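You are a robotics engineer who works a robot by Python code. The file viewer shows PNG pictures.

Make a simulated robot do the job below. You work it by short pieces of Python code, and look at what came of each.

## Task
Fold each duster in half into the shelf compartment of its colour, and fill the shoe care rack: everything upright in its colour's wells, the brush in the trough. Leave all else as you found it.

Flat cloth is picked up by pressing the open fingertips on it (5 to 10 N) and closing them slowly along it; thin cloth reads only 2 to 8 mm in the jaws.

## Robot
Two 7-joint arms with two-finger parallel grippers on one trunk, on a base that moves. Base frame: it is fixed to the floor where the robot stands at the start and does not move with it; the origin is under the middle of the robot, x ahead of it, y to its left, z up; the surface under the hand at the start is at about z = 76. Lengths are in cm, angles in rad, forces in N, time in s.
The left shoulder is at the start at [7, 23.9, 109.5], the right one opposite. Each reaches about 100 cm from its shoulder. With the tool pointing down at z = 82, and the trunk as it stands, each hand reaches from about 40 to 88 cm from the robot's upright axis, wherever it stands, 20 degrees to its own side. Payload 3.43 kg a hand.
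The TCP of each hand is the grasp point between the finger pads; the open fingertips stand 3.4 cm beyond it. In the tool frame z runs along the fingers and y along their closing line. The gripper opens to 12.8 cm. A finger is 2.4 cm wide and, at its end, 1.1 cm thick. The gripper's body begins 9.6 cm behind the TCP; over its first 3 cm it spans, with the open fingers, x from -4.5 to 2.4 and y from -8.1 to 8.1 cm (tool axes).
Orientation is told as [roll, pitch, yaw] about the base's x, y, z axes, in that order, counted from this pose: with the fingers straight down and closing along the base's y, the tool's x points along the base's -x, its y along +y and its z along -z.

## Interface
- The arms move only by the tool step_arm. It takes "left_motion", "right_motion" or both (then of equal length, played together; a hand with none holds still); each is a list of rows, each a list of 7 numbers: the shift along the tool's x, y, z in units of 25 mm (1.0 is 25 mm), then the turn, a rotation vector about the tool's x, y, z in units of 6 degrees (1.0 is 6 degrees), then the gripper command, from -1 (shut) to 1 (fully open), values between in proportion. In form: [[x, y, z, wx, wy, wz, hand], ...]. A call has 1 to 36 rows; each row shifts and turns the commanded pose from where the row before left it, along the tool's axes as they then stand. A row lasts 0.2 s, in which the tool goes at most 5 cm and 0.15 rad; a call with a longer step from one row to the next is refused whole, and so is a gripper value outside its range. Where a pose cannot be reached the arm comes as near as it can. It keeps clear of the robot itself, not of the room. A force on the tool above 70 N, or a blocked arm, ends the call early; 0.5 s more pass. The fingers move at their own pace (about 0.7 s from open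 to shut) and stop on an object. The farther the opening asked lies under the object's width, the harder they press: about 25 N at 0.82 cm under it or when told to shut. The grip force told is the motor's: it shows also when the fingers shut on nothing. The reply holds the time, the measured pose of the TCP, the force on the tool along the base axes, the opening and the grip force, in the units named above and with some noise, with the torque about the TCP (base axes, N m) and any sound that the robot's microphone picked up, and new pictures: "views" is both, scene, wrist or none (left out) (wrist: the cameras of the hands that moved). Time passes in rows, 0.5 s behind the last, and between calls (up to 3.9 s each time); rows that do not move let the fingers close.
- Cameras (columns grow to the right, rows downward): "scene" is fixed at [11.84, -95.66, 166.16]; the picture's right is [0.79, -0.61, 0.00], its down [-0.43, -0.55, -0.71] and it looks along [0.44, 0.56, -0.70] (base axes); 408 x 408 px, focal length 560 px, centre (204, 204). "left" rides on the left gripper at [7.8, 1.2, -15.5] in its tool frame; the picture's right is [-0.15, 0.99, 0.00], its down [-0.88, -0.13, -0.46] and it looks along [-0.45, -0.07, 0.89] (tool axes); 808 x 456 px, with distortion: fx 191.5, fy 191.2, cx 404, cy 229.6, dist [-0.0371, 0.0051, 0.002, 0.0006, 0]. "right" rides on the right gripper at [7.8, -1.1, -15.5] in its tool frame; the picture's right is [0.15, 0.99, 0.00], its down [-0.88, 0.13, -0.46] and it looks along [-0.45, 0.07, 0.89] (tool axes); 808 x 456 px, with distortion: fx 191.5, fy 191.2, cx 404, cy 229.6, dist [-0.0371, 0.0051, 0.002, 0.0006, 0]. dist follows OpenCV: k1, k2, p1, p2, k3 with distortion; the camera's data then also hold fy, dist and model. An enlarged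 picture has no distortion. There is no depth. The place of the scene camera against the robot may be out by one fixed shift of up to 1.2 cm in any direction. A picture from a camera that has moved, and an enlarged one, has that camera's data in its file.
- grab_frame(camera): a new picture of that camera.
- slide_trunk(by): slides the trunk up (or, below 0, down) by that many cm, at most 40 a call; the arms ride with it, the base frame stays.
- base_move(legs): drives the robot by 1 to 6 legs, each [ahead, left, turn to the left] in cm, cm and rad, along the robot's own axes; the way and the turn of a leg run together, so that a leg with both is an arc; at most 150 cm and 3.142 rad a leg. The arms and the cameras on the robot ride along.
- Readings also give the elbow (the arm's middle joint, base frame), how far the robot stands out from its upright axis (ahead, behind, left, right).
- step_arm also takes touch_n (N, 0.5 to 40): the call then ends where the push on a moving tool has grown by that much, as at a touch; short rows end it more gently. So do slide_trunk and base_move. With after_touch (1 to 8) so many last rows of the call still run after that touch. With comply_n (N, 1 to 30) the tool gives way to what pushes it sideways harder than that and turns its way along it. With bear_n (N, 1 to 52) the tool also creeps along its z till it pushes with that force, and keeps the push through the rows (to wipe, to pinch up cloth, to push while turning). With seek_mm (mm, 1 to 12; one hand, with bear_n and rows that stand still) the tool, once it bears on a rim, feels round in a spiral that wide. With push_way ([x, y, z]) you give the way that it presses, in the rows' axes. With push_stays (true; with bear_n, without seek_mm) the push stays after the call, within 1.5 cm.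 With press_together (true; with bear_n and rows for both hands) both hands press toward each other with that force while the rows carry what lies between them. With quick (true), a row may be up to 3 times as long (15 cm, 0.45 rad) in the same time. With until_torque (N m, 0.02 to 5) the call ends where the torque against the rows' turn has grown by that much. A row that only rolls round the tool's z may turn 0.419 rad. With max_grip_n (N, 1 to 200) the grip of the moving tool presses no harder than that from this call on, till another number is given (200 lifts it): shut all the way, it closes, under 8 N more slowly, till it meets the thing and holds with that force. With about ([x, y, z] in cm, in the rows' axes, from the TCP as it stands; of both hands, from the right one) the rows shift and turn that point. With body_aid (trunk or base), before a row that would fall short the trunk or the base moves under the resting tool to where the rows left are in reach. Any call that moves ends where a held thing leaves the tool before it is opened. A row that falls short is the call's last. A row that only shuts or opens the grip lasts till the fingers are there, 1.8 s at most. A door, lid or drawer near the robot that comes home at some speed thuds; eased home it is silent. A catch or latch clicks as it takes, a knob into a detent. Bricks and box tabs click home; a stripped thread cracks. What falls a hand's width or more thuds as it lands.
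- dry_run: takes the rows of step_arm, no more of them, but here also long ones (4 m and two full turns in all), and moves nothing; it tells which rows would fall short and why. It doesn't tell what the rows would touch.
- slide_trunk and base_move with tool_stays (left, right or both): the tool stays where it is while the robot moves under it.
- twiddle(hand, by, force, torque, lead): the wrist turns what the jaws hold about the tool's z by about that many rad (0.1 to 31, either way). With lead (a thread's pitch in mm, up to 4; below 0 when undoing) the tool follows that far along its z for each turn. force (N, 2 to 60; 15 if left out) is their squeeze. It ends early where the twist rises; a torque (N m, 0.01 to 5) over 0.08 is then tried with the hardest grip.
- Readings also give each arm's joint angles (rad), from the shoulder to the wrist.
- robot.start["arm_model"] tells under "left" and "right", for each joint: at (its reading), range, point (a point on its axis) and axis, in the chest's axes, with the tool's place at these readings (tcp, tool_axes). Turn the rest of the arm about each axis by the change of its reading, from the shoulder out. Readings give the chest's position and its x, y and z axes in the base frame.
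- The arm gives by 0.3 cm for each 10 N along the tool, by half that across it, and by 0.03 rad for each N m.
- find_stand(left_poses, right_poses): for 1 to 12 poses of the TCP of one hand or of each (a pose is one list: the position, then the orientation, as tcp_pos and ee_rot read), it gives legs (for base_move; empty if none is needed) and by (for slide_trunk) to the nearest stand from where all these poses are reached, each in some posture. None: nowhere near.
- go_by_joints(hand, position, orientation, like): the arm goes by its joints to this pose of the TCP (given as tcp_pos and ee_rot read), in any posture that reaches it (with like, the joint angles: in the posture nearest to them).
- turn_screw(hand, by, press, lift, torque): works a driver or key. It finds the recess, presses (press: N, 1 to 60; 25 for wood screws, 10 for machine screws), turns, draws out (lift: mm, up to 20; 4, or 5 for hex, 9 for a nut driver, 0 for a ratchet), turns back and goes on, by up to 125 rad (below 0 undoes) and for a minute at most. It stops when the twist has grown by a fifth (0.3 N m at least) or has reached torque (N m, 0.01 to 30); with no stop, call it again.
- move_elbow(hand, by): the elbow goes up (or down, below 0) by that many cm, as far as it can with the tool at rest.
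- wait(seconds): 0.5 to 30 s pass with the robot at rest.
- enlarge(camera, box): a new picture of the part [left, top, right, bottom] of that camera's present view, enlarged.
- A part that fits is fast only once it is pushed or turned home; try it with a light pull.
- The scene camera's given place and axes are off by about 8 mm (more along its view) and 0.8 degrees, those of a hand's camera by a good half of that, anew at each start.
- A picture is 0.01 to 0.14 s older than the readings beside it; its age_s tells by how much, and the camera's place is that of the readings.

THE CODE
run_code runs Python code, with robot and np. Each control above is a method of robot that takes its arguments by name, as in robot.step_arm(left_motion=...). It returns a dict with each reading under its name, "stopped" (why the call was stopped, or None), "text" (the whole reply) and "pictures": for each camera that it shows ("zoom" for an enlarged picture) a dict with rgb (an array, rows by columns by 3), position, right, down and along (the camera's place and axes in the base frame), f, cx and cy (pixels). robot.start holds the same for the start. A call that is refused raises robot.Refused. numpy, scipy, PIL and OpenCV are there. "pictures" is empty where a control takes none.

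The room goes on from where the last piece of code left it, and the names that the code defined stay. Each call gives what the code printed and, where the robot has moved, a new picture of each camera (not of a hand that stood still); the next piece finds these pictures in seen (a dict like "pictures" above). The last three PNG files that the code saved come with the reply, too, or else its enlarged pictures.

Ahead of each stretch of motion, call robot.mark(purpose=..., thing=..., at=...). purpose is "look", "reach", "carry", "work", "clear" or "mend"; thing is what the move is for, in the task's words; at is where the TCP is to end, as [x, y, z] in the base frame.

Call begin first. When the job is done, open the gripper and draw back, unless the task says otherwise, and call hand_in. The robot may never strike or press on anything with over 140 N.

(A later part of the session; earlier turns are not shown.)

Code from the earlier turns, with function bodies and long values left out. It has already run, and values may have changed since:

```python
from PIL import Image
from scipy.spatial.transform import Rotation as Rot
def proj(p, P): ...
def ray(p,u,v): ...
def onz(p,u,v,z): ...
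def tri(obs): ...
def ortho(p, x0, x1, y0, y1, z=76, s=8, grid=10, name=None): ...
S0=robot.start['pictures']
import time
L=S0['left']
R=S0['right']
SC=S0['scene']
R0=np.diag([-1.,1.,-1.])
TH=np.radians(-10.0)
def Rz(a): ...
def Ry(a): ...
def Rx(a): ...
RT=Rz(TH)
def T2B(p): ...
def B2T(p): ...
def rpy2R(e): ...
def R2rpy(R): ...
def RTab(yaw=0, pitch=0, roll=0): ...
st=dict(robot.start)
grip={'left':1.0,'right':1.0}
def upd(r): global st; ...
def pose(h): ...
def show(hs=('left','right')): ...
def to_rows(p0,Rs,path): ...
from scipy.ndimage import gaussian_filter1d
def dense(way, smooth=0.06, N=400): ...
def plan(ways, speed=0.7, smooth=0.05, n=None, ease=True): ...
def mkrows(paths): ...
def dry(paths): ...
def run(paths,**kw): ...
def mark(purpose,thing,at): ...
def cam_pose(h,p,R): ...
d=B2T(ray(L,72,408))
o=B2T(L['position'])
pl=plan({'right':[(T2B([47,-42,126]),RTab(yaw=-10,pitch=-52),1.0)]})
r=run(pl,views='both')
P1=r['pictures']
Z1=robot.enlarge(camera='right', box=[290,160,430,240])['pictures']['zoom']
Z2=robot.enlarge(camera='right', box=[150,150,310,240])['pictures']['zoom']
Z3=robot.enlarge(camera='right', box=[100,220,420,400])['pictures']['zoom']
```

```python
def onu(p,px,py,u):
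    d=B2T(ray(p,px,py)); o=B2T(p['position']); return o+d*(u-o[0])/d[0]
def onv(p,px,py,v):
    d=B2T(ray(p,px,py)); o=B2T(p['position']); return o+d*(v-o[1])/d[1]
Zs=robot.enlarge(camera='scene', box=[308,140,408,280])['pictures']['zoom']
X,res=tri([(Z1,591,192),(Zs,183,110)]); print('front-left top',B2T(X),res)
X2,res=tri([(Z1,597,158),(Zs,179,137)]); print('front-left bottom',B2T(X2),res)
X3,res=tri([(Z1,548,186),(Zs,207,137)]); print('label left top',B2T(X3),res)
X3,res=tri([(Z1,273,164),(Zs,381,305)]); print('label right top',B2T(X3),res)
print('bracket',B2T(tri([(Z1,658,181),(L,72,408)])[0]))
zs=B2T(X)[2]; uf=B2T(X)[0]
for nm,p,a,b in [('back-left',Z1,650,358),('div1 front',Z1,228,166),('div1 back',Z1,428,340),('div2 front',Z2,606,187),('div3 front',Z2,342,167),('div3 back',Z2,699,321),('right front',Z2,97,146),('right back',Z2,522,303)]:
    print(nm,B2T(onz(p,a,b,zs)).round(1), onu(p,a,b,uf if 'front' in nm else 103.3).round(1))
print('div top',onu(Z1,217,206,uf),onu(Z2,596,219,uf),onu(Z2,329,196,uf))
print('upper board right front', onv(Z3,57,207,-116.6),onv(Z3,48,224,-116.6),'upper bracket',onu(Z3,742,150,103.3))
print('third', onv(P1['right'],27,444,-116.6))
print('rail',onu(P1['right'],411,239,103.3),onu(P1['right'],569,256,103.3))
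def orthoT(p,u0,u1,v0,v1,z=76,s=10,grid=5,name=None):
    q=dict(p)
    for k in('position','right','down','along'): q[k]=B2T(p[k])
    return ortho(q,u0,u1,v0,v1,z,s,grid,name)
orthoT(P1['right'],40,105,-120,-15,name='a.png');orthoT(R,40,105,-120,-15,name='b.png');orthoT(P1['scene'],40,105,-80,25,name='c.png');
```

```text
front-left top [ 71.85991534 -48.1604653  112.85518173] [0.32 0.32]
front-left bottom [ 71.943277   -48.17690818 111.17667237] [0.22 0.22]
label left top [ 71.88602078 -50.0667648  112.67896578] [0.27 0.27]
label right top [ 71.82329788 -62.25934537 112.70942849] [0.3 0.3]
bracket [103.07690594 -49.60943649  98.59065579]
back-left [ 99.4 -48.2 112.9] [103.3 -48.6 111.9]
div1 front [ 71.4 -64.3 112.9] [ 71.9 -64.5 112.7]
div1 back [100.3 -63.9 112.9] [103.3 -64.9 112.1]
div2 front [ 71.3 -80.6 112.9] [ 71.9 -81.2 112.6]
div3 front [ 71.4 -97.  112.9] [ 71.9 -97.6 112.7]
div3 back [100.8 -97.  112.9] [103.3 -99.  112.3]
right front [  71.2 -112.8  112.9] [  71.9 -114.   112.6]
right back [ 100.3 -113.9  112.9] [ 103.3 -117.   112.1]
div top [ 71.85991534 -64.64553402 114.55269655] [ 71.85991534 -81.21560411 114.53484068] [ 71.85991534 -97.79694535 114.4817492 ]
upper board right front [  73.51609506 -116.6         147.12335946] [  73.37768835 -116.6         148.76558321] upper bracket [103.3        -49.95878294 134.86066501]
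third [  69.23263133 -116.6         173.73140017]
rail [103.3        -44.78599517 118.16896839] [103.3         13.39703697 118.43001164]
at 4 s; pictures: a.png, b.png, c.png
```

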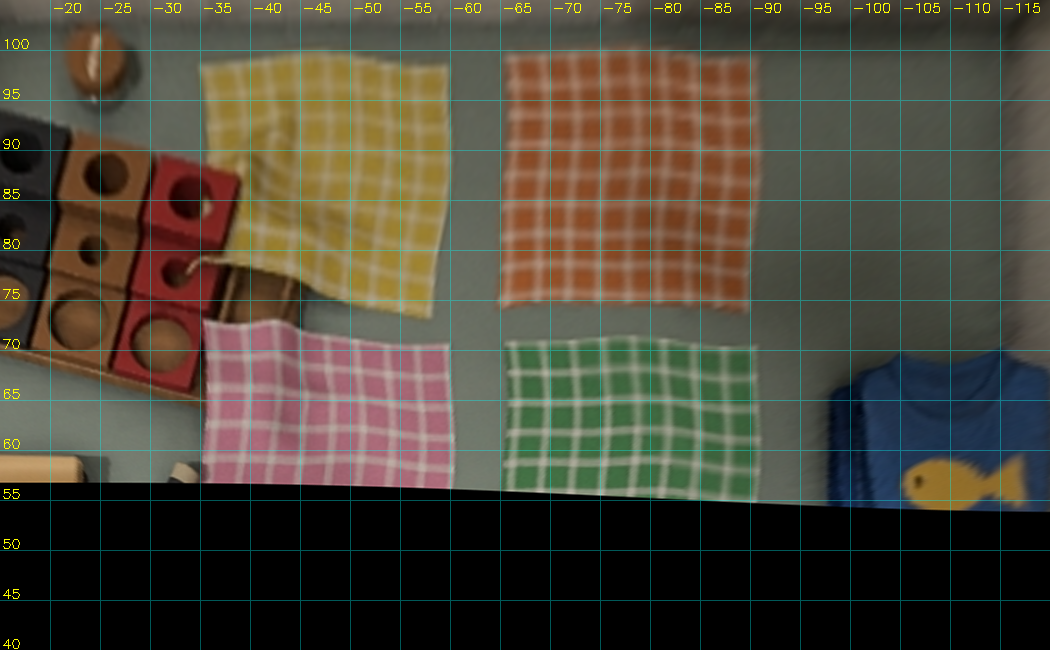

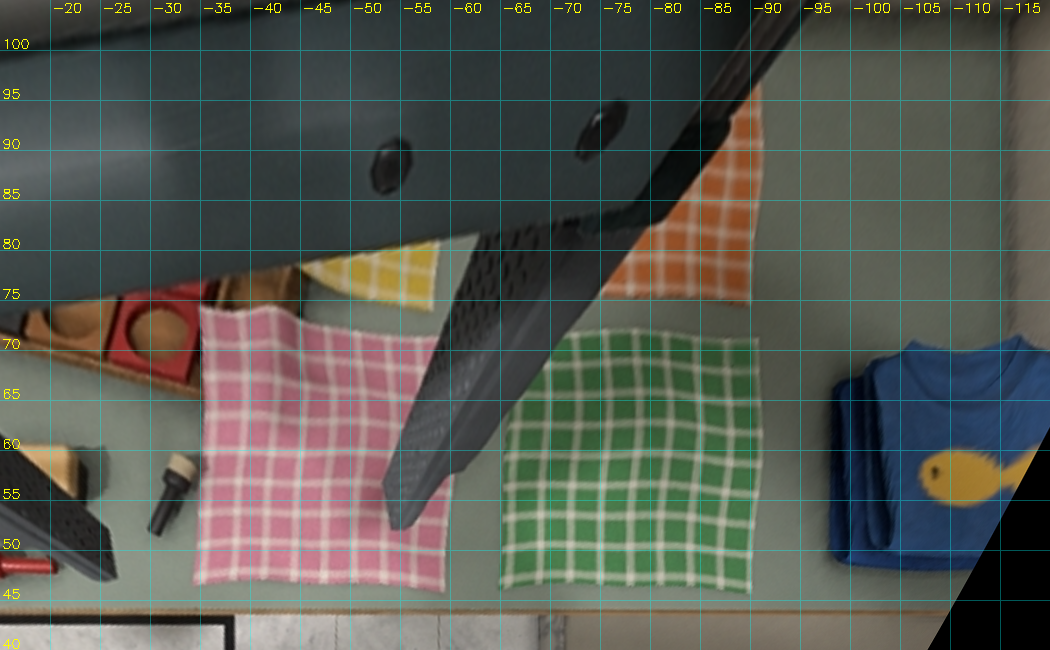

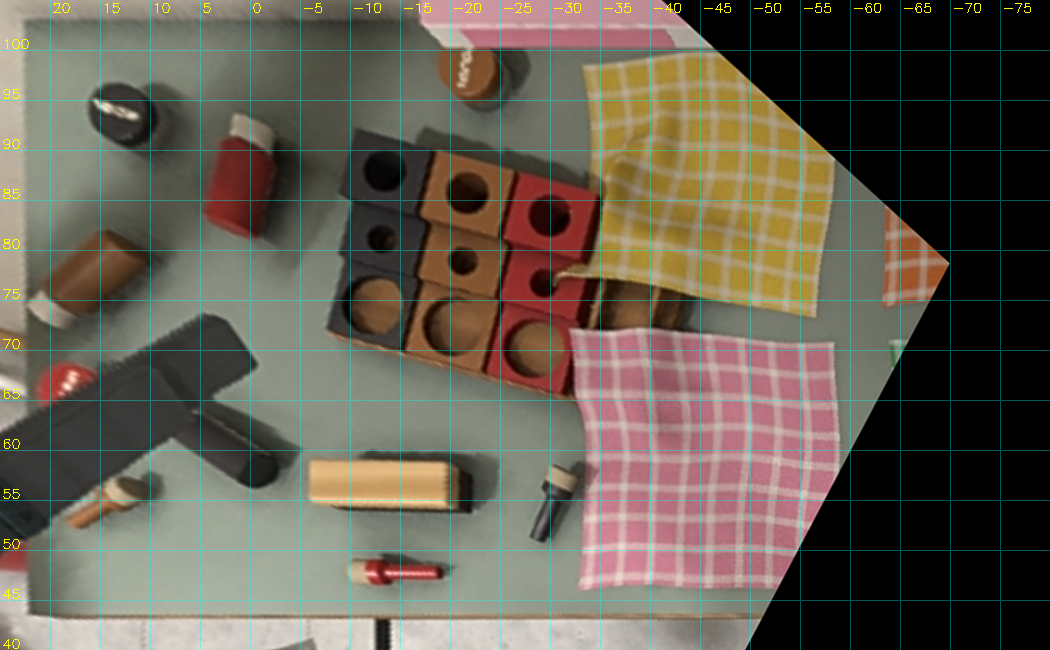

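```python
AM=robot.start['arm_model']
def rotm(a,t):
    K=np.array([[0,-a[2],a[1]],[a[2],0,-a[0]],[-a[1],a[0],0]]); return np.eye(3)+np.sin(t)*K+(1-np.cos(t))*K@K
MOD={}
for h in('left','right'):
    m=AM[h]; ax=np.array(m['axis']); ax/=np.linalg.norm(ax,axis=1)[:,None]
    Rt=Rot.from_matrix(np.array(m['tool_axes']).T).as_matrix()
    MOD[h]=dict(at=np.array(m['at']),pt=np.array(m['point']),ax=ax,tcp=np.array(m['tcp']),Rt=Rt,rng=np.array(m['range']))
def chest_now(): return np.array(st['chest position']),Rot.from_matrix(np.array(st['chest axes']).T).as_matrix()
def chest_T(u,v,hd,z): # stand in the table frame, heading in degrees from the table's u
    return T2B([u,v,z]),RT@Rz(np.radians(hd))
def fk(h,q,ch):
    m=MOD[h]; Rm=ch[1].copy(); t=ch[0].copy(); pts=[];axs=[]
    for i in range(7):
        pts.append(Rm@m['pt'][i]+t); axs.append(Rm@m['ax'][i])
        Ri=rotm(m['ax'][i],q[i]-m['at'][i]); t=t+Rm@(m['pt'][i]-Ri@m['pt'][i]); Rm=Rm@Ri
    return Rm@m['tcp']+t, Rm@m['Rt'], np.array(pts), np.array(axs)
def jac(h,q,ch):
    p,Rr,pts,axs=fk(h,q,ch); return p,Rr,np.vstack([np.cross(axs,p-pts).T/100,axs.T]),pts
def ik(h,q,ch,p,Rg,it=30,lam=1e-4):
    q=np.array(q,float); rg=MOD[h]['rng']
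    for k in range(it):
        pc,Rc,J,_=jac(h,q,ch); e=np.r_[(p-pc)/100,Rot.from_matrix(Rg@Rc.T).as_rotvec()]
        if np.linalg.norm(e)<2e-4: break
        free=np.ones(7,bool)
        for _ in range(3):
            Jf=J*free; dq=Jf.T@np.linalg.solve(Jf@Jf.T+lam*np.eye(6),e)
            bad=((q<=rg[:,0]+1e-6)&(dq<0))|((q>=rg[:,1]-1e-6)&(dq>0))
            if not bad.any(): break
            free&=~bad
        dq*=min(1,0.3/max(np.abs(dq).max(),1e-9)); q=np.clip(q+dq,rg[:,0],rg[:,1])
    return q,np.linalg.norm(e)
for h in('left','right'):
    p,Rr,pts,_=fk(h,st[h+'_joint angles'],chest_now()); print(h,p.round(2),st[h+'_tcp_pos'],R2rpy(Rr).round(3),st[h+'_ee_rot'],pts[3].round(1),st[h+'_elbow'])
q=robot.start['right_joint angles']
for (p,Q,g) in pl['right']: q,e=ik('right',q,chest_now(),p,Q)
print(q.round(2),st['right_joint angles'])
print(robot.dry_run(right_motion=[[0,0,-1,0,0,0,1]]).keys())
Zw=robot.enlarge(camera='right', box=[608,90,808,300])['pictures']['zoom']
Zw2=robot.enlarge(camera='scene', box=[0,0,200,200])['pictures']['zoom']
```

```text
left [65.13 -0.22 98.25] [65.42, -0.42, 98.01] [ 0.001 -0.002 -0.   ] [0.001, 0.001, 0.002] [ 49.8  26.5 108. ] [50.06, 26.46, 107.78]
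right [ 38.44 -49.2  126.29] [38.97, -49.45, 126.07] [-0.005 -0.905 -0.345] [-0.001, -0.902, -0.349] [ -6.1 -59.6 129.6] [-6.12, -59.37, 129.63]
[ 0.7   2.16  0.04  2.26 -1.41  1.28 -2.17] [0.71, 2.154, 0.058, 2.264, -1.4, 1.299, -2.175]
dict_keys(['stopped', 'text', 'every row is in reach', 'pictures'])
at 4 s; pictures: scene, 018_zoom.png, 019_zoom.png
```

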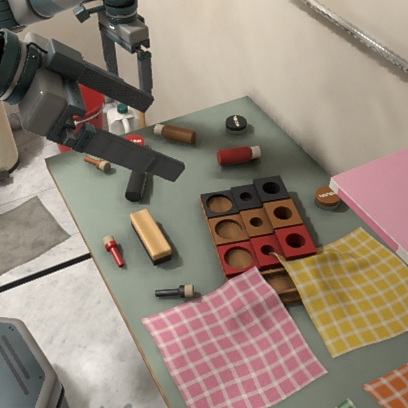

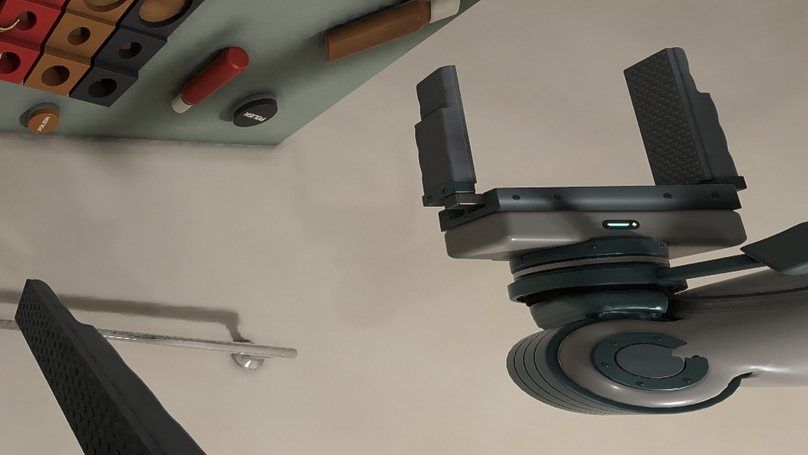

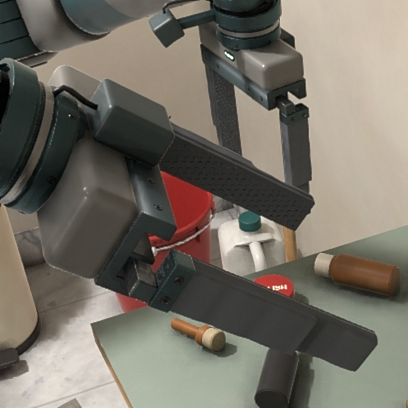

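```python
from scipy.spatial.transform import Slerp
def RF(pitch,roll,yaw=0): # pitch forward (deg, + = fingers point away from robot), then roll about table u (+ = fingers point right), then yaw
    return RT@Rz(np.radians(yaw))@Rx(np.radians(-roll))@Ry(np.radians(-pitch))@R0
def spheres(h,q,ch,w=3.0):
    p,Rr,pts,axs=fk(h,q,ch); S=[];N=[]
    for t in np.linspace(.25,1,5): S.append([*(pts[1]*(1-t)+pts[3]*t),6.]);N.append('upper')
    for t in np.linspace(.2,.85,5): S.append([*(pts[3]*(1-t)+pts[5]*t),5.]);N.append('fore')
    for s in(-1.5,1.5): S.append([*(pts[5]+s*axs[5]),5.]);N.append('wrist')
    S.append([*(p+Rr@[0,0,-17]),4.8]);N.append('flange')
    for y in(-6.3,0,6.3):
        for z in(-11,-13.5): S.append([*(p+Rr@[0,y,z]),2.6]);N.append('body')
    S.append([*(p+Rr@[-3,0,-11.5]),2.2]);N.append('body')
    S.append([*(p+Rr@[8.5,1.2 if h=='left' else -1.2,-16.8]),2.8]);N.append('cam')
    for s in(-1,1):
        for z in(-7,-3): S.append([*(p+Rr@[0,s*(w/2+.9),z]),1.4]);N.append('finger')
    S=np.array(S); S[:,:3]=B2T(S[:,:3]); return S,N
BOX={'table':([43.3,-117,72],[104,22,76]),'shelf':([72,-116,110.3],[104,-48,112.6]),'upper':([72,-116,146],[104,-48,149]),'rwall':([-200,-140,0],[200,-115.5,300]),'bwall':([102.6,-200,0],[130,200,300]),'shirts':([48,-116,76],[70,-96,83]),'rail':([96,-47,116],[104,20,120]),'rack':([64,-45,76],[91,-9,82]),
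 'strut1':([92,-50.5,98],[104,-49,111]),'strut1b':([82,-50.5,104],[93,-49,111]),'strut2':([92,-50.5,134],[104,-49,147]),'strut2b':([82,-50.5,140],[93,-49,147])}
def env_clear(S,N,skip=()):
    best=(99,'')
    for k,(a,b) in BOX.items():
        d=np.linalg.norm(np.maximum(0,np.maximum(np.array(a)-S[:,:3],S[:,:3]-np.array(b))),axis=1)-S[:,3]
        for i in np.argsort(d)[:6]:
            if N[i]=='finger' and k in('table','shelf','rack'): continue
            if d[i]<best[0]: best=(round(float(d[i]),1),N[i]+'-'+k)
            break
    return best
def pair_clear(A,NA,B,NB):
    d=np.linalg.norm(A[:,None,:3]-B[None,:,:3],axis=2)-A[:,None,3]-B[None,:,3]; i,j=np.unravel_index(d.argmin(),d.shape); return round(float(d[i,j]),1),NA[i]+'/'+NB[j]
def body_clear(S,N,ch):
    c=(T2B(S[:,:3])-ch[0])@ch[1]; d=np.linalg.norm(np.maximum(0,np.maximum(np.array([-15,-15,-60])-c,c-np.array([13,15,30]))),axis=1)-S[:,3]; d[:2]=99
    return round(float(d.min()),1)
def simseq(q0,steps,verbose=True,n=6):
    # steps: (name, chest, {hand:(p,R)} or None = arms ride)
    q={h:np.array(q0[h],float) for h in q0}; ch=steps[0][1]; worst=99; out=[]
    for nm,ch2,tg in steps:
        cur={h:fk(h,q[h],ch)[:2] for h in q}; e_=(99,'');p_=(99,'');b_=99;m_=9;err=0
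        slc=Slerp([0,1],Rot.from_matrix([ch[1],ch2[1]]))
        for t in np.linspace(0,1,n+1)[1:]:
            c=(ch[0]*(1-t)+ch2[0]*t,slc(t).as_matrix()); SS={}
            for h in q:
                if tg and h in tg:
                    Q=Slerp([0,1],Rot.from_matrix([cur[h][1],tg[h][1]]))(t).as_matrix()
                    q[h],e=ik(h,q[h],c,cur[h][0]*(1-t)+tg[h][0]*t,Q); err=max(err,e)
                SS[h]=spheres(h,q[h],c); ec=env_clear(*SS[h])
                if ec[0]<e_[0]: e_=(ec[0],h[0]+':'+ec[1])
                b_=min(b_,body_clear(*SS[h],c))
                rg=MOD[h]['rng']; m_=min(m_,np.minimum(q[h]-rg[:,0],rg[:,1]-q[h]).min())
            if len(SS)==2: p_=min(p_,pair_clear(*SS['left'],*SS['right']))
        ch=ch2; out.append((nm,e_,p_,b_,m_,err))
        if verbose:
            print('%-8s env %s pair %s body %.0f lim %.2f err %.3f'%(nm,e_,p_,b_,m_,err))
            if verbose>1:
                for h in q: print('     ',h[0],q[h].round(2),'elb',B2T(fk(h,q[h],ch)[2][3]).round(0))
    return q,out
def qnow(): return {h:np.array(st[h+'_joint angles']) for h in('left','right')}
def two(uN,uF,v,z,roll,pN=30,pF=25): return {'left':(T2B([uF,v,z]),RF(pF,roll)),'right':(T2B([uN,v,z]),RF(pN,roll))}
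def rel(tg,chA,chB): # poses wanted at stand B, expressed for the robot still at stand A
    M=chA[1]@chB[1].T; return {h:(chA[0]+M@(p-chB[0]),M@Q) for h,(p,Q) in tg.items()}
def duster_seq(S,uN,uF,v,vf,z0=112,z1=135):
    c0=chest_T(*S,z0);c1=chest_T(*S,z1);d=uF-uN
    s=[('above',c0,two(uN-2,uF-2,v,86,0)),('pinch',c0,two(uN,uF,v,79.4,0))]
    if uF>72: s+=[('out',c0,two(66-d,66,v,84,10))]
    s+=[('lift',c0,two(65-d,65,v,98,30)),('trunk',c1,None),('front',c1,two(65-d,65,vf-10,126.5,58)),('in',c1,two(87-d/2,87+d/2,vf-10,126.5,58)),('lay',c1,two(87-d/2,87+d/2,vf,115.5,45)),
        ('up',c1,two(87-d/2-3,87+d/2-3,vf+5,121,45)),('back',c1,two(62-d,62,vf+5,122,30)),('down',c0,None)]
    return s
for S in [(5,-40,-25),(8,-45,-15),(5,-35,-35)]:
    print(S); c=chest_T(*S,109.4)
    seq=[('ready',chest_now(),rel(two(47,65,-47,95,0),chest_now(),c)),('drive',c,None)]+duster_seq(S,49.5,67,-47,-52,z0=109.4)
    simseq(qnow(),seq,verbose=2 if S[2]==-25 else 1)
```

```text
(5, -40, -25)
ready    env (22.6, 'r:upper-shelf') pair (12.3, 'wrist/body') body 8 lim 0.00 err 0.248
      l [ 1.44  0.62 -1.2   2.14  1.2  -2.01  1.78] elb [ 35.  53. 106.]
      r [-1.15  2.57  1.45  2.5  -1.8   1.28 -1.58] elb [ 49. -37. 124.]
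drive    env (7.7, 'l:body-shelf') pair (12.6, 'cam/body') body 15 lim 0.00 err 0.000
      l [ 1.44  0.62 -1.2   2.14  1.2  -2.01  1.78] elb [ 64. -16. 106.]
      r [-1.15  2.57  1.45  2.5  -1.8   1.28 -1.58] elb [ 24. -98. 125.]
above    env (8.3, 'l:body-shelf') pair (12.8, 'cam/body') body 15 lim 0.00 err 0.208
      l [ 1.3   0.64 -1.3   2.15  1.02 -1.9   1.79] elb [ 63. -15. 101.]
      r [-1.15  2.57  1.23  2.51 -2.    1.16 -1.52] elb [ 24. -98. 124.]
pinch    env (5.0, 'l:body-rack') pair (13.8, 'wrist/body') body 17 lim 0.00 err 0.236
      l [ 1.21  0.66 -1.36  2.08  0.88 -1.78  1.74] elb [ 62. -14.  98.]
      r [-1.15  2.57  1.08  2.51 -2.14  1.07 -1.48] elb [ 24. -98. 123.]
lift     env (7.5, 'l:body-rack') pair (16.2, 'wrist/body') body 14 lim 0.00 err 0.281
      l [ 1.31  0.86 -1.    2.31  1.13 -1.58  1.87] elb [ 61.  -6. 103.]
      r [-1.15  2.57  1.52  2.51 -1.81  1.75 -1.85] elb [ 24. -98. 125.]
trunk    env (9.2, 'l:body-shelf') pair (21.9, 'cam/body') body 14 lim 0.00 err 0.000
      l [ 1.31  0.86 -1.    2.31  1.13 -1.58  1.87] elb [ 61.  -6. 129.]
      r [-1.15  2.57  1.52  2.51 -1.81  1.75 -1.85] elb [ 24. -98. 150.]
front    env (11.8, 'r:upper-rwall') pair (16.5, 'cam/wrist') body 14 lim 0.00 err 0.218
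      l [ 1.16  0.62 -0.95  2.21  0.76 -1.27  2.07] elb [ 62. -15. 122.]
      r [-1.15  2.57  1.31  2.48 -2.16  2.01 -2.14] elb [ 24. -98. 150.]
in       env (-1.4, 'l:flange-strut2') pair (18.4, 'cam/body') body 20 lim 0.00 err 0.347
      l [ 1.33  0.5  -0.95  1.11  1.33 -0.86  1.11] elb [ 64. -20. 128.]
      r [-1.15  2.57  1.27  2.15 -2.3   1.77 -2.4 ] elb [ 24. -98. 150.]
lay      env (-1.0, 'l:flange-strut2') pair (34.9, 'cam/body') body 20 lim 0.00 err 0.423
      l [ 1.22  0.66 -1.02  1.22  1.3  -0.91  1.03] elb [ 62. -13. 125.]
      r [-1.15  2.57  1.27  2.02 -2.14  1.51 -2.36] elb [ 24. -98. 150.]
up       env (0.7, 'l:finger-rail') pair (38.1, 'cam/body') body 20 lim 0.00 err 0.434
      l [ 1.25  0.81 -0.99  1.42  1.33 -1.    1.12] elb [ 61.  -8. 127.]
      r [-1.15  2.57  1.36  2.06 -2.1   1.61 -2.38] elb [ 24. -98. 150.]
back     env (5.3, 'l:body-strut2b') pair (20.5, 'cam/body') body 14 lim 0.00 err 0.279
      l [ 1.34  0.87 -1.09  2.4   1.1  -1.57  1.98] elb [ 61.  -6. 130.]
      r [-1.15  2.57  1.51  2.51 -1.81  1.74 -1.84] elb [ 24. -98. 150.]
down     env (11.7, 'l:body-shelf') pair (20.5, 'cam/body') body 14 lim 0.00 err 0.000
      l [ 1.34  0.87 -1.09  2.4   1.1  -1.57  1.98] elb [ 61.  -6. 104.]
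      r [-1.15  2.57  1.51  2.51 -1.81  1.74 -1.84] elb [ 24. -98. 125.]
(8, -45, -15)
ready    env (22.6, 'r:upper-shelf') pair (8.7, 'wrist/body') body 8 lim 0.00 err 0.269
drive    env (7.7, 'l:body-shelf') pair (8.9, 'cam/body') body 14 lim 0.00 err 0.000
above    env (8.3, 'l:body-shelf') pair (8.6, 'wrist/body') body 15 lim 0.00 err 0.205
pinch    env (5.0, 'l:body-rack') pair (8.9, 'wrist/body') body 16 lim 0.00 err 0.228
lift     env (7.5, 'l:body-rack') pair (11.5, 'wrist/body') body 14 lim 0.00 err 0.279
trunk    env (9.2, 'l:body-shelf') pair (18.8, 'body/body') body 14 lim 0.00 err 0.000
front    env (10.7, 'r:upper-rwall') pair (11.5, 'cam/wrist') body 14 lim 0.00 err 0.239
in       env (-1.4, 'l:flange-strut2') pair (12.9, 'cam/wrist') body 19 lim 0.00 err 0.284
lay      env (-1.0, 'l:flange-strut2') pair (27.3, 'cam/body') body 20 lim 0.00 err 0.362
up       env (0.7, 'l:finger-rail') pair (32.0, 'cam/body') body 20 lim 0.00 err 0.387
back     env (5.3, 'l:body-strut2b') pair (16.7, 'body/body') body 14 lim 0.00 err 0.284
down     env (11.1, 'r:upper-rwall') pair (16.7, 'body/body') body 14 lim 0.00 err 0.000
(5, -35, -35)
ready    env (22.5, 'r:upper-shelf') pair (14.2, 'cam/body') body 8 lim 0.00 err 0.214
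drive    env (7.7, 'l:body-shelf') pair (15.2, 'cam/body') body 16 lim 0.00 err 0.000
above    env (8.3, 'l:body-shelf') pair (15.4, 'cam/body') body 16 lim 0.00 err 0.216
pinch    env (5.0, 'l:body-rack') pair (17.3, 'cam/body') body 17 lim 0.00 err 0.248
lift     env (7.5, 'l:body-rack') pair (19.6, 'wrist/body') body 14 lim 0.00 err 0.283
trunk    env (9.2, 'l:body-shelf') pair (23.7, 'cam/body') body 14 lim 0.00 err 0.000
front    env (12.0, 'l:body-upper') pair (19.6, 'cam/body') body 14 lim 0.00 err 0.221
in       env (-1.4, 'l:flange-strut2') pair (21.8, 'cam/body') body 20 lim 0.00 err 0.402
lay      env (-1.0, 'l:flange-strut2') pair (40.7, 'cam/body') body 20 lim 0.00 err 0.464
up       env (0.7, 'l:finger-rail') pair (40.8, 'upper/wrist') body 20 lim 0.00 err 0.470
back     env (5.3, 'l:body-strut2b') pair (22.0, 'cam/body') body 14 lim 0.00 err 0.277
down     env (11.7, 'l:body-shelf') pair (22.0, 'cam/body') body 14 lim 0.00 err 0.000
at 4 s; pictures: none, as the robot has not moved
```

```python
print('lower strut',onv(L,72,408,-49.7),onv(L,0,428,-49.7),onv(Z1,621,229,-49.7))
print('upper strut',onv(Z3,742,150,-49.9),onv(Z3,732,190,-49.9))
print('upper right strut',onv(Z3,215,187,-114),onv(Z3,370,105,-114))
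Z4=robot.enlarge(camera='right', box=[380,215,470,265])['pictures']['zoom']
Z5=robot.enlarge(camera='right', box=[110,240,260,330])['pictures']['zoom']
Z6=robot.enlarge(camera='right', box=[370,50,530,150])['pictures']['zoom']
```

```text
lower strut [103.14318074 -49.7         98.56250462] [ 98.08214132 -49.7        101.94249455] [ 89.49689088 -49.7        107.56559966]
upper strut [102.86047571 -49.9        134.82942329] [ 97.47957506 -49.9        140.12764783]
upper right strut [  84.37376067 -114.          146.21150122] [ 101.87301355 -114.          135.13522744]
at 4 s; pictures: 021_zoom.png, 022_zoom.png, 023_zoom.png
```

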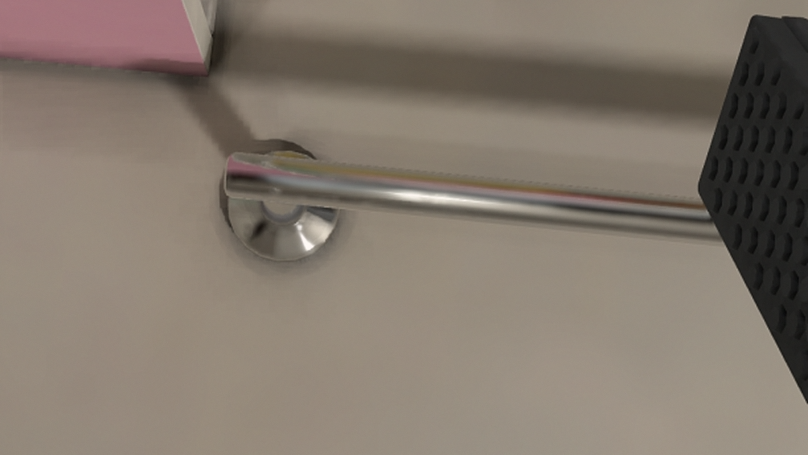

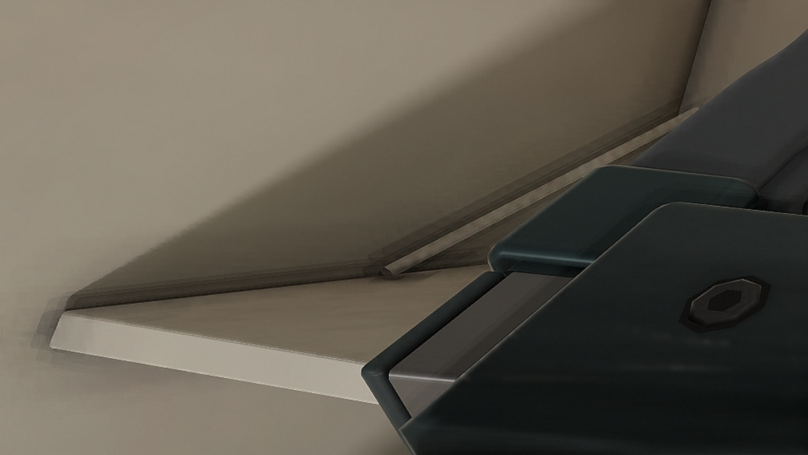

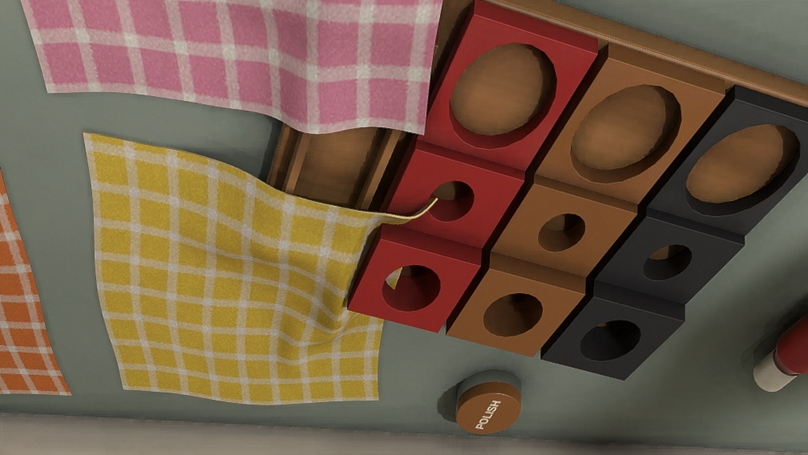

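```python
def plane_of(p,a,b):
    n=np.cross(ray(p,*a),ray(p,*b)); n/=np.linalg.norm(n); return n,n@p['position']
n1,d1=plane_of(SC,(305,6),(400,75))
for px in[(228,177),(500,196),(700,220)]:
    d=ray(Z4,*px); o=Z4['position']; print('rail',B2T(o+d*(d1-n1@o)/(n1@d)).round(1))
for k in['strut1','strut1b','strut2','strut2b','rail']: BOX.pop(k,None)
CAP={'strut1':([103,-49.7,98.5],[85,-49.7,110.5],.7),'strut2':([103,-49.7,134.7],[85,-49.7,146.7],.7),'strut3':([103,-114,134.7],[85,-114,146.7],.7),'rail':([96.5,-48,118.3],[96.5,16,118.3],1.3)}
BA=np.array([v[0] for v in BOX.values()],float);BB=np.array([v[1] for v in BOX.values()],float)
def env_clear(S,N,skip=()):
    ks=list(BOX); BA=np.array([v[0] for v in BOX.values()],float);BB=np.array([v[1] for v in BOX.values()],float)
    d=np.linalg.norm(np.maximum(0,np.maximum(BA[:,None]-S[None,:,:3],S[None,:,:3]-BB[:,None])),axis=2)-S[None,:,3]
    fing=np.array([n=='finger' for n in N])
    for i,k in enumerate(ks):
        if k in('table','shelf','rack'): d[i,fing]=99
    rows=[d]
    for k,(a,b,r) in CAP.items():
        a=np.array(a,float);b=np.array(b,float);t=np.clip((S[:,:3]-a)@(b-a)/((b-a)@(b-a)),0,1)
        rows.append((np.linalg.norm(S[:,:3]-a-t[:,None]*(b-a),axis=1)-r-S[:,3])[None]); ks.append(k)
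    d=np.vstack(rows); i,j=np.unravel_index(d.argmin(),d.shape)
    return round(float(d[i,j]),1),N[j]+'-'+ks[i]
def tip(u,v,z,Q): return (T2B([u,v,z])-3.4*Q[:,2],Q)
PN,PF=32,30
def two(uN,uF,v,z,roll,pN=None,pF=None): return {'left':tip(uF,v,z,RF(pF or PF,roll)),'right':tip(uN,v,z,RF(pN or PN,roll))}
def duster_seq(S,uN,uF,v,vf,z0,z1,uNs=76.5):
    c0=chest_T(*S,z0);c1=chest_T(*S,z1);d=uF-uN
    s=[('pinch',c0,two(uN,uF,v,76.6,0))]
    if uF>72: s+=[('out',c0,two(67-d,67,v,84,10))]
    s+=[('lift',c0,two(67-d,67,v,95,25)),('trunk',c1,None),('front',c1,two(67-d,67,vf-11,124.5,55)),('in',c1,two(uNs,uNs+d,vf-11,124.5,55)),('lay',c1,two(uNs,uNs+d,vf-2,114,45)),
        ('up',c1,two(uNs-3,uNs+d-3,vf+3,119,45)),('back',c1,two(66-d,66,vf+3,121,30))]
    return s
rng=np.random.default_rng(0)
def postures(h,ch,p,Q,n=25):
    out=[];rg=MOD[h]['rng']
    for i in range(n):
        q,e=ik(h,rng.uniform(rg[:,0]*.7,rg[:,1]*.7).clip(rg[:,0]+.1,rg[:,1]-.1),ch,p,Q,it=40)
        if e<1e-3 and all(np.abs(q-o).max()>.2 for o in out): out.append(q)
    return out
def score(out): return min(min(o[1][0]/4,o[2][0]/3,o[3]/6,o[4]/0.25,1.5) - 50*max(0,o[5]-.002) for o in out)
t0=time.time()
for S in [(0,-40,-25),(0,-45,-10),(3,-30,-40)]:
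  for z0,z1 in[(118,140),(132,145),(132,132)]:
    seq=duster_seq(S,49.5,66.5,-47,-50.5,z0,z1)
    for h in('left','right'):
        res=[]
        for q in postures(h,seq[0][1],*seq[0][2][h],n=14):
            _,out=simseq({h:q},seq,verbose=0,n=3); res.append((score(out),q))
        res.sort(key=lambda x:-x[0])
        if res: print(S,z0,z1,h,round(res[0][0],2),res[0][1].round(2),B2T(fk(h,res[0][1],seq[0][1])[2][3]).round(0))
print(time.time()-t0)
```

```text
rail [ 91.8 -46.  118.6]
rail [ 92.7 -36.1 118.1]
rail [ 92.8 -28.8 118.3]
(0, -40, -25) 118 140 left 0.95 [ 1.12  0.65 -1.48  1.96 -2.49  1.62 -1.41] [ 56. -13. 103.]
(0, -40, -25) 118 140 right -5.63 [ 0.89  0.08 -1.47  2.02  0.4  -1.73  1.25] [ 26. -79.  91.]
(0, -40, -25) 132 145 left 0.95 [ 0.53  0.47 -0.94  1.72  0.19 -1.54  1.31] [ 43. -15.  99.]
(0, -40, -25) 132 145 right -7.02 [-0.07 -0.33 -0.6   1.77 -0.36 -1.33  0.07] [  2. -50.  92.]
(0, -40, -25) 132 132 left 0.95 [ 0.88  0.59 -1.48  1.72  0.43 -1.42  1.7 ] [ 51. -14. 108.]
(0, -40, -25) 132 132 right -6.23 [ 0.83  0.1  -1.71  1.77  0.26 -1.4   1.36] [ 24. -79. 103.]
(0, -45, -10) 118 140 left 0.95 [ 0.82  0.36 -1.06  1.84  0.4  -1.75  1.23] [ 44. -16.  91.]
(0, -45, -10) 118 140 right 0.0 [ 1.16  0.17 -1.74  2.12  0.55 -1.7   1.76] [ 40. -80. 101.]
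(0, -45, -10) 132 145 left 0.95 [ 1.06  0.39 -1.72  1.6  -2.62  1.27 -1.47] [ 48. -16. 112.]
(0, -45, -10) 132 145 right 0.01 [ 1.22  0.05 -2.19  1.86  0.46 -1.34  2.07] [ 42. -76. 116.]
(0, -45, -10) 132 132 left 0.95 [ 1.13  0.37 -1.83  1.6  -2.58  1.23 -1.4 ] [ 49. -16. 114.]
(0, -45, -10) 132 132 right 0.0 [ 0.8   0.21 -1.68  1.86  0.22 -1.53  1.54] [ 31. -80. 102.]
(3, -30, -40) 118 140 left 0.49 [ 1.03  0.73 -1.39  2.03  0.64 -1.77  1.91] [ 63. -15. 101.]
(3, -30, -40) 118 140 right -11.74 [ 0.18 -0.27 -0.76  2.03 -0.11 -1.78  0.03] [  9. -48.  78.]
(3, -30, -40) 132 145 left 0.51 [ 0.52  0.56 -0.97  1.79  0.22 -1.65  1.59] [ 53. -13. 100.]
(3, -30, -40) 132 145 right -5.19 [ 1.24 -0.04 -2.19  1.78 -2.71  1.05 -1.48] [ 26. -75. 116.]
(3, -30, -40) 132 132 left 0.01 [ 0.31  0.38 -0.6   1.79 -0.01 -1.68  1.26] [ 44. -15.  94.]
(3, -30, -40) 132 132 right -9.72 [ 1.12  0.04 -2.04  1.78  0.41 -1.12  1.48] [ 23. -76. 112.]
30.204787492752075
at 4 s; pictures: none, as the robot has not moved
```

```python
CAP['rail']=([94,-46.5,118.3],[94,16,118.3],2.5)
def two(uN,uF,v,z,roll,rollN=None,pN=None,pF=None): return {'left':tip(uF,v,z,RF(pF or PF,roll)),'right':tip(uN,v,z,RF(pN or PN,roll if rollN is None else rollN))}
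def duster_seq(S,uN,uF,v,vf,z0,z1,uNs=76.5):
    c0=chest_T(*S,z0);c1=chest_T(*S,z1);d=uF-uN
    s=[('pinch',c0,two(uN,uF,v,76.6,0))]
    if uF>72: s+=[('out',c0,two(67-d,67,v,84,10))]
    s+=[('lift',c0,two(67-d,67,v,95,20,15)),('trunk',c1,None),('front',c1,two(67-d,67,vf-11,124.5,52,35)),('in',c1,two(uNs,uNs+d,vf-11,124.5,52,35)),('lay',c1,two(uNs,uNs+d,vf-2,114,42,40)),
        ('up',c1,two(uNs-4,uNs+d-4,vf+2,119,42,35)),('back',c1,two(66-d,66,vf+2,121,25,15))]
    return s
def search(stands,zz,mk,n=12):
    best=[]
    for S in stands:
      for z0,z1 in zz:
        seq=mk(S,z0,z1); row=[]
        for h in('left','right'):
            res=[]
            for q in postures(h,seq[0][1],*seq[0][2][h],n=n):
                _,out=simseq({h:q},seq,verbose=0,n=3); res.append((score(out),q))
            res.sort(key=lambda x:-x[0]); row.append(res[0] if res else (-99,np.zeros(7)))
        print(S,z0,z1,[(round(float(r[0]),2),r[1].round(1).tolist()) for r in row]); best.append((min(r[0] for r in row),S,z0,z1,row[0][1],row[1][1]))
    best.sort(key=lambda x:-x[0]); return best
t0=time.time()
best=search([(2,-45,0),(5,-50,-10),(2,-38,0),(0,-50,10),(6,-55,0)],[(115,138),(130,143),(135,135)],lambda S,z0,z1:duster_seq(S,49.5,66.5,-47,-50.5,z0,z1))
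b=best[0]; print(b[:4]); simseq({'left':b[4],'right':b[5]},duster_seq(b[1],49.5,66.5,-47,-50.5,b[2],b[3]),verbose=2);print(time.time()-t0)
```

```text
(2, -45, 0) 115 138 [(0.05, [1.1, 0.2, -1.4, 1.8, -2.5, 1.6, -1.7]), (0.0, [0.9, 0.3, -1.5, 2.3, 0.4, -2.0, 1.7])]
(2, -45, 0) 130 143 [(0.05, [0.5, 0.0, -0.8, 1.5, -0.0, -1.5, 0.8]), (0.33, [1.4, 0.1, -2.3, 2.0, -2.7, 1.4, -0.8])]
(2, -45, 0) 135 135 [(0.05, [0.7, 0.2, -1.3, 1.4, 0.3, -1.3, 1.3]), (-10.18, [-0.2, -0.2, -0.4, 1.9, -0.4, -1.3, 0.3])]
(5, -50, -10) 115 138 [(0.05, [1.1, 0.6, -1.5, 2.1, -2.5, 1.7, -1.5]), (0.0, [1.1, 0.0, -1.7, 2.2, 0.6, -1.9, 1.8])]
(5, -50, -10) 130 143 [(0.05, [1.1, 0.5, -1.8, 1.9, 0.5, -1.3, 1.8]), (0.0, [0.9, 0.1, -1.9, 1.9, 0.3, -1.7, 1.8])]
(5, -50, -10) 135 135 [(0.05, [1.2, 0.4, -2.1, 1.7, 0.5, -1.2, 2.0]), (0.0, [0.9, 0.0, -2.0, 1.8, -2.9, 1.5, -1.3])]
(2, -38, 0) 115 138 [(-13.76, [1.0, 0.0, -1.3, 1.6, 0.5, -1.7, 1.3]), (-0.14, [0.8, 0.5, -1.3, 2.4, 0.4, -2.0, 1.5])]
(2, -38, 0) 130 143 [(0.05, [1.3, -0.0, -2.0, 1.4, -2.4, 1.2, -1.3]), (-0.35, [0.5, 0.5, -1.3, 2.1, 0.1, -1.6, 1.3])]
(2, -38, 0) 135 135 [(-13.56, [0.7, -0.0, -1.2, 1.3, 0.1, -1.4, 1.2]), (0.02, [1.3, 0.2, -2.4, 2.0, -2.8, 1.3, -0.8])]
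(0, -50, 10) 115 138 [(-12.34, [1.0, 0.1, -1.2, 1.6, 0.5, -1.6, 1.1]), (0.0, [1.0, 0.4, -1.5, 2.3, -2.6, 2.0, -1.3])]
(0, -50, 10) 130 143 [(-2.2, [0.6, -0.0, -1.0, 1.4, 0.1, -1.4, 0.8]), (0.0, [0.6, 0.4, -1.3, 2.0, 0.1, -1.8, 1.5])]
(0, -50, 10) 135 135 [(-12.19, [0.3, -0.4, -0.3, 1.3, -0.4, -1.2, 0.2]), (0.0, [1.0, 0.3, -2.0, 1.9, -2.8, 1.5, -1.1])]
(6, -55, 0) 115 138 [(0.05, [1.6, 0.4, -2.0, 2.0, 0.8, -1.3, 1.8]), (0.44, [1.6, -0.1, -2.1, 2.2, -2.2, 1.6, -0.7])]
(6, -55, 0) 130 143 [(0.05, [1.2, 0.4, -1.9, 1.8, 0.5, -1.2, 1.7]), (-7.87, [0.3, 0.1, -1.2, 1.9, -0.2, -1.8, 1.2])]
(6, -55, 0) 135 135 [(0.03, [0.5, 0.3, -1.0, 1.7, 0.1, -1.4, 1.0]), (0.0, [1.0, -0.0, -2.1, 1.8, -2.7, 1.6, -1.0])]
(0.05, (2, -45, 0), 130, 143)
pinch    env (5.9, 'l:body-rack') pair (0.1, 'cam/body') body 5 lim 0.21 err 0.000
      l [ 0.47  0.01 -0.8   1.55 -0.03 -1.51  0.8 ] elb [ 30. -23.  93.]
      r [ 1.35  0.09 -2.35  2.05 -2.65  1.4  -0.75] elb [ 50. -70. 119.]
lift     env (8.2, 'l:body-rack') pair (-0.8, 'fore/body') body 5 lim 0.25 err 0.000
      l [ 0.56  0.02 -0.54  1.91  0.28 -1.75  0.8 ] elb [ 34. -22.  95.]
      r [ 1.7  -0.   -2.1   2.22 -2.09  1.62 -0.91] elb [ 51. -66. 134.]
trunk    env (9.3, 'l:body-shelf') pair (-0.5, 'fore/body') body 7 lim 0.26 err 0.000
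      l [ 0.56  0.02 -0.54  1.91  0.28 -1.75  0.8 ] elb [ 34. -22. 108.]
      r [ 1.7  -0.   -2.1   2.22 -2.09  1.62 -0.91] elb [ 51. -66. 147.]
front    env (12.5, 'l:body-upper') pair (0.3, 'fore/body') body 4 lim 0.08 err 0.000
      l [ 0.64 -0.27 -0.38  1.9   0.41 -1.62  0.97] elb [ 35. -33. 112.]
      r [ 2.05  0.2  -2.04  2.43 -1.72  1.76 -1.18] elb [ 47. -74. 162.]
in       env (2.4, 'l:wrist-upper') pair (1.7, 'fore/body') body 6 lim 0.13 err 0.000
      l [ 1.23 -0.27 -0.16  0.62  0.67 -1.04  0.5 ] elb [ 49. -33. 132.]
      r [ 1.95  0.24 -2.13  1.64 -1.93  1.5  -1.91] elb [ 49. -76. 157.]
lay      env (0.2, 'l:finger-rail') pair (-4.1, 'fore/wrist') body 12 lim 0.15 err 0.000
      l [ 1.09 -0.16 -0.22  0.71  0.63 -1.09  0.41] elb [ 48. -28. 127.]
      r [ 1.74 -0.03 -2.19  1.4  -1.97  1.54 -1.83] elb [ 51. -65. 149.]
up       env (0.6, 'l:finger-rail') pair (-3.2, 'fore/wrist') body 12 lim 0.26 err 0.000
      l [ 0.99 -0.08 -0.22  1.1   0.61 -1.33  0.54] elb [ 46. -25. 123.]
      r [ 1.83 -0.03 -2.09  1.53 -1.89  1.59 -1.75] elb [ 50. -65. 153.]
back     env (8.3, 'l:finger-rail') pair (-1.4, 'fore/body') body 9 lim 0.02 err 0.000
      l [ 0.75 -0.06 -0.47  2.    0.39 -1.99  0.9 ] elb [ 40. -25. 114.]
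      r [ 1.91  0.1  -1.87  2.34 -1.81  1.68 -0.99] elb [ 49. -70. 157.]
56.56492853164673
at 4 s; pictures: none, as the robot has not moved
```

```python
# batch kinematics, everything in the table frame
def brot(a,t):
    K=np.array([[0,-a[2],a[1]],[a[2],0,-a[0]],[-a[1],a[0],0]],float); return np.eye(3)+np.sin(t)[:,None,None]*K+(1-np.cos(t))[:,None,None]*(K@K)
def bfk(h,q,cp,cR):
    m=MOD[h]; Rm=cR;t=cp;pts=[];axs=[]
    for i in range(7):
        pts.append(Rm@m['pt'][i]+t);axs.append(Rm@m['ax'][i]); Ri=brot(m['ax'][i],q[:,i]-m['at'][i])
        t=t+np.einsum('nij,nj->ni',Rm,m['pt'][i]-Ri@m['pt'][i]); Rm=Rm@Ri
    return Rm@m['tcp']+t,Rm@m['Rt'],np.stack(pts,1),np.stack(axs,1)
def bik(h,q,cp,cR,p,Q,it=3):
    for k in range(it+1):
        pc,Rc,pts,axs=bfk(h,q,cp,cR); e=np.c_[(p-pc)/100,Rot.from_matrix(Q@Rc.transpose(0,2,1)).as_rotvec()]
        if k==it: break
        J=np.concatenate([np.cross(axs,pc[:,None]-pts)/100,axs],2).transpose(0,2,1)
        dq=np.einsum('nji,nj->ni',J,np.linalg.solve(J@J.transpose(0,2,1)+1e-4*np.eye(6),e[...,None])[...,0])
        q=q+dq*np.minimum(1,.4/np.maximum(np.abs(dq).max(1,keepdims=True),1e-9))
    return q,np.linalg.norm(e,axis=1),(pc,Rc,pts,axs)
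LOC={h:np.array([[0,0,-17,4.8]]+[[0,y,z,2.6] for y in(-6.3,0,6.3) for z in(-11,-13.5)]+[[-3,0,-11.5,2.2],[8.5,1.2 if h=='left' else -1.2,-16.8,2.8]]+[[0,s*2,z,1.4] for s in(-1,1) for z in(-7,-3)]) for h in('left','right')}
NAMES=['upper']*5+['fore']*5+['wrist']*2+['flange']+['body']*7+['cam']+['finger']*4
RAD=np.r_[[6.]*5,[5.]*5,[5.]*2,LOC['left'][:,3]]; FING=np.array([n=='finger' for n in NAMES])
def bsph(h,k):
    p,Rr,pts,axs=k; a=np.linspace(.25,1,5)[None,:,None]; b=np.linspace(.2,.85,5)[None,:,None]
    return np.concatenate([pts[:,1:2]*(1-a)+pts[:,3:4]*a,pts[:,3:4]*(1-b)+pts[:,5:6]*b,pts[:,5:6]+np.array([-1.5,1.5])[None,:,None]*axs[:,5:6],p[:,None]+np.einsum('nij,kj->nki',Rr,LOC[h][:,:3])],1)
def benv(S,skip=()):
    out=[];ks=[]
    for k,(a,b) in BOX.items():
        if k in skip: continue
        d=np.linalg.norm(np.maximum(0,np.maximum(np.array(a)-S,S-np.array(b))),axis=2)-RAD
        if k in('table','shelf','rack','rwall'): d[:,FING]=99
        out.append(d);ks.append(k)
    for k,(a,b,r) in CAP.items():
        a=np.array(a,float);b=np.array(b,float);t=np.clip((S-a)@(b-a)/((b-a)@(b-a)),0,1)
        out.append(np.linalg.norm(S-a-t[...,None]*(b-a),axis=2)-r-RAD);ks.append(k)
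    return np.stack(out,1),ks
def bRF(pitch,roll,yaw=0):
    n=len(pitch); return Rot.from_euler('yxz',np.c_[-pitch,-roll+np.zeros(n),yaw+np.zeros(n)],degrees=True).as_matrix()@R0
def bevalu(keys,q0,n=3,verbose=False,skip=()):
    # keys: list of (name, stand[N,4], {h: [N,6] tip u,v,z,pitch,roll,yaw})
    q=dict(q0);N=len(keys[0][1]);cost=np.zeros(N);prev=keys[0];qs=None
    for ik_,key in enumerate(keys):
        rep=[]
        for t in([1.] if ik_==0 else np.linspace(0,1,n+1)[1:]):
            s=prev[1]*(1-t)+key[1]*t; cp=np.c_[s[:,0],s[:,1],s[:,3]]; cR=brot([0,0,1],np.radians(s[:,2])); SS={}
            for h in q:
                w=prev[2][h]*(1-t)+key[2][h]*t; Q=bRF(w[:,3],w[:,4],w[:,5])
                q[h],e,k=bik(h,q[h],cp,cR,w[:,:3]-3.4*Q[:,:,2],Q,it=12 if ik_==0 else 3)
                S=SS[h]=bsph(h,k); d,ks=benv(S,skip); rg=MOD[h]['rng']; lim=np.minimum(q[h]-rg[:,0],rg[:,1]-q[h]); lim[:,3]=np.minimum(lim[:,3],q[h][:,3]-.35)
                c=np.einsum('nkj,nji->nki',S-cp[:,None],cR); db=(np.linalg.norm(np.maximum(0,np.maximum(np.array([-15,-15,-60])-c,c-np.array([14,15,35]))),axis=2)-RAD)[:,2:].min(1)
                de=d.min((1,2)); darm=d[:,:,:10].min((1,2))
                cost+=np.maximum(0,4.5-de)**2+.3*np.maximum(0,9-darm)**2+(np.maximum(0,.33-lim)**2).sum(1)*150+np.maximum(0,6-db)**2*.5+(e*300)**2
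                if verbose:
                    i,j=np.unravel_index(d[0].argmin(),d[0].shape); rep.append((h,de[0],NAMES[j]+'-'+ks[i],lim[0].min(),db[0],e[0],q[h][0].copy(),k[2][0,3]))
            if len(SS)==2:
                dp=np.linalg.norm(SS['left'][:,:,None]-SS['right'][:,None],axis=3)-RAD[:,None]-RAD[None]; cost+=np.maximum(0,4.5-dp.min((1,2)))**2
                if verbose: i,j=np.unravel_index(dp[0].argmin(),dp[0].shape); rep.append(('p',dp[0].min(),NAMES[i]+'/'+NAMES[j]))
        if ik_==0: qs={h:q[h].copy() for h in q}
        prev=key
        if verbose:
            s='%-6s'%key[0]
            for h in q:
                rr=[r for r in rep if r[0]==h]; w=min(rr,key=lambda r:r[1]); s+=' | %s %.1f %s lim %.2f b %.0f e %.3f elb %s'%(h[0],w[1],w[2],min(r[3] for r in rr),min(r[4] for r in rr),max(r[5] for r in rr),rr[-1][7].round(0))
            rr=[r for r in rep if r[0]=='p']
            if rr: w=min(rr,key=lambda r:r[1]); s+=' | pair %.1f %s'%w[1:]
            print(s)
    return cost,qs,q
def col(N,*a): return np.stack([np.zeros(N)+x for x in a],1)
def dkeys(X,uN,uF,v,vf,uNs=76.5):
    N=len(X); su,sv,hd,z0,z1,pF,pN,rFi,rNi,rFl,rNl=X[:,:11].T; d=uF-uN
    s0=col(N,su,sv,hd,z0);s1=col(N,su,sv,hd,z1)
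    def tw(a,v,z,rF,rN): return {'left':col(N,a+d,v,z,pF,rF,0),'right':col(N,a,v,z,pN,rN,0)}
    K=[('pinch',s0,tw(uN,v,76.6,0,0))]
    if uF>72: K+=[('out',s0,tw(68-d,v,86,rFi*.4,rNi*.4))]
    zl=np.minimum(124.5-(z1-z0),124.5)
    K+=[('lift',s0,tw(68-d,(v+vf-11)/2,zl,rFi*.7,rNi*.7)),('front',s1,tw(68-d,vf-11,124.5,rFi,rNi)),('in',s1,tw(uNs,vf-11,124.5,rFi,rNi)),('lay',s1,tw(uNs,vf-2,113.8,rFl,rNl)),
        ('up',s1,tw(uNs-4,vf+1,119,rFl,rNl)),('back',s1,tw(68-d,vf+1,121,rFl,rNl))]
    return K
def cem(f,mu,sd,lo,hi,N=150,it=14,seed=0):
    g=np.random.default_rng(seed);mu=np.array(mu,float);sd=np.array(sd,float);best=(1e18,None)
    for k in range(it):
        X=np.clip(mu+sd*g.standard_normal((N,len(mu))),lo,hi)
        if best[1] is not None: X[0]=best[1]
        c,X=f(X); c=np.nan_to_num(c,nan=1e12); o=np.argsort(c); best=(c[o[0]],X[o[0]].copy()); E=X[o[:N//7]]
        mu=E.mean(0); sd=.6*E.std(0)*1.15+.4*sd
    return best
def dopt(args,mu,qL,qR,lo=None,hi=None,skip=(),sd=None,**kw):
    def f(X):
        c,qs,_=bevalu(dkeys(X,*args),{'left':X[:,11:18],'right':X[:,18:25]},skip=skip); X=X.copy();X[:,11:18]=qs['left'];X[:,18:25]=qs['right']
        return c+.004*((X[:,5]-20)**2+(X[:,6]-25)**2)+.002*((X[:,9]-40)**2+(X[:,10]-40)**2),X
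    lo=np.r_[lo or [-15,-70,-60,105,110,10,10,30,-10,15,10],[-3]*14];hi=np.r_[hi or [27,-20,20,143,143,38,40,70,60,48,48],[3]*14]
    b=cem(f,np.r_[mu,qL,qR],np.r_[sd or [6,7,10,8,6,6,6,6,12,8,8],[.3]*14],lo,hi,**kw); X=b[1][None]
    print('cost',round(b[0],1),X[0,:11].round(0),'\n L',X[0,11:18].round(2),'R',X[0,18:].round(2)); bevalu(dkeys(X,*args),{'left':X[:,11:18],'right':X[:,18:25]},verbose=True,skip=skip); return b[1]
t0=time.time()
Xp=dopt((49.5,66.5,-47,-50.5),[4,-45,-18,120,140,28,32,52,15,28,20],[1.1,.6,-1.5,2,.5,-1.5,1.7],[.9,.1,-1.5,2,.4,-1.7,1.3]); print(time.time()-t0)
```

```text
cost 49.8 [ -2. -26. -31. 121. 133.  26.  40.  59.  -2.  24.  10.] 
 L [ 1.04  0.43 -1.33  1.6   0.63 -1.62  1.63] R [ 1.36  0.23 -2.07  2.01  0.36 -1.16  1.69]
pinch  | l 5.9 body-rack lim 0.39 b 18 e 0.000 elb [ 54. -13. 102.] | r 9.4 body-table lim 0.50 b 17 e 0.000 elb [ 24. -77. 111.] | pair 2.9 cam/body
lift   | l 6.8 body-shelf lim 0.39 b 19 e 0.000 elb [ 58. -10. 113.] | r 21.2 body-table lim 0.32 b 18 e 0.000 elb [ 14. -82. 139.] | pair 4.0 cam/body
front  | l 11.4 body-upper lim 0.57 b 19 e 0.000 elb [ 57. -12. 119.] | r 24.0 upper-rwall lim 0.41 b 19 e 0.000 elb [  9. -85. 149.] | pair 5.9 cam/body
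in     | l 3.9 body-strut2 lim 0.45 b 19 e 0.000 elb [ 57. -19. 128.] | r 5.6 flange-upper lim 0.51 b 15 e 0.000 elb [ 27. -72. 144.] | pair 7.5 cam/body
lay    | l -0.1 finger-rail lim 0.39 b 19 e 0.000 elb [ 58. -19. 130.] | r 7.8 wrist-upper lim 0.33 b 13 e 0.000 elb [ 31. -65. 142.] | pair 4.0 cam/body
up     | l 1.1 finger-rail lim 0.52 b 19 e 0.000 elb [ 59. -14. 130.] | r 11.1 wrist-upper lim 0.34 b 13 e 0.000 elb [ 29. -66. 147.] | pair 4.0 cam/body
back   | l 4.7 wrist-upper lim 0.32 b 21 e 0.000 elb [ 59.  -9. 128.] | r 17.0 body-upper lim 0.36 b 13 e 0.000 elb [ 20. -73. 155.] | pair 4.0 cam/body
16.59312391281128
at 4 s; pictures: none, as the robot has not moved
```

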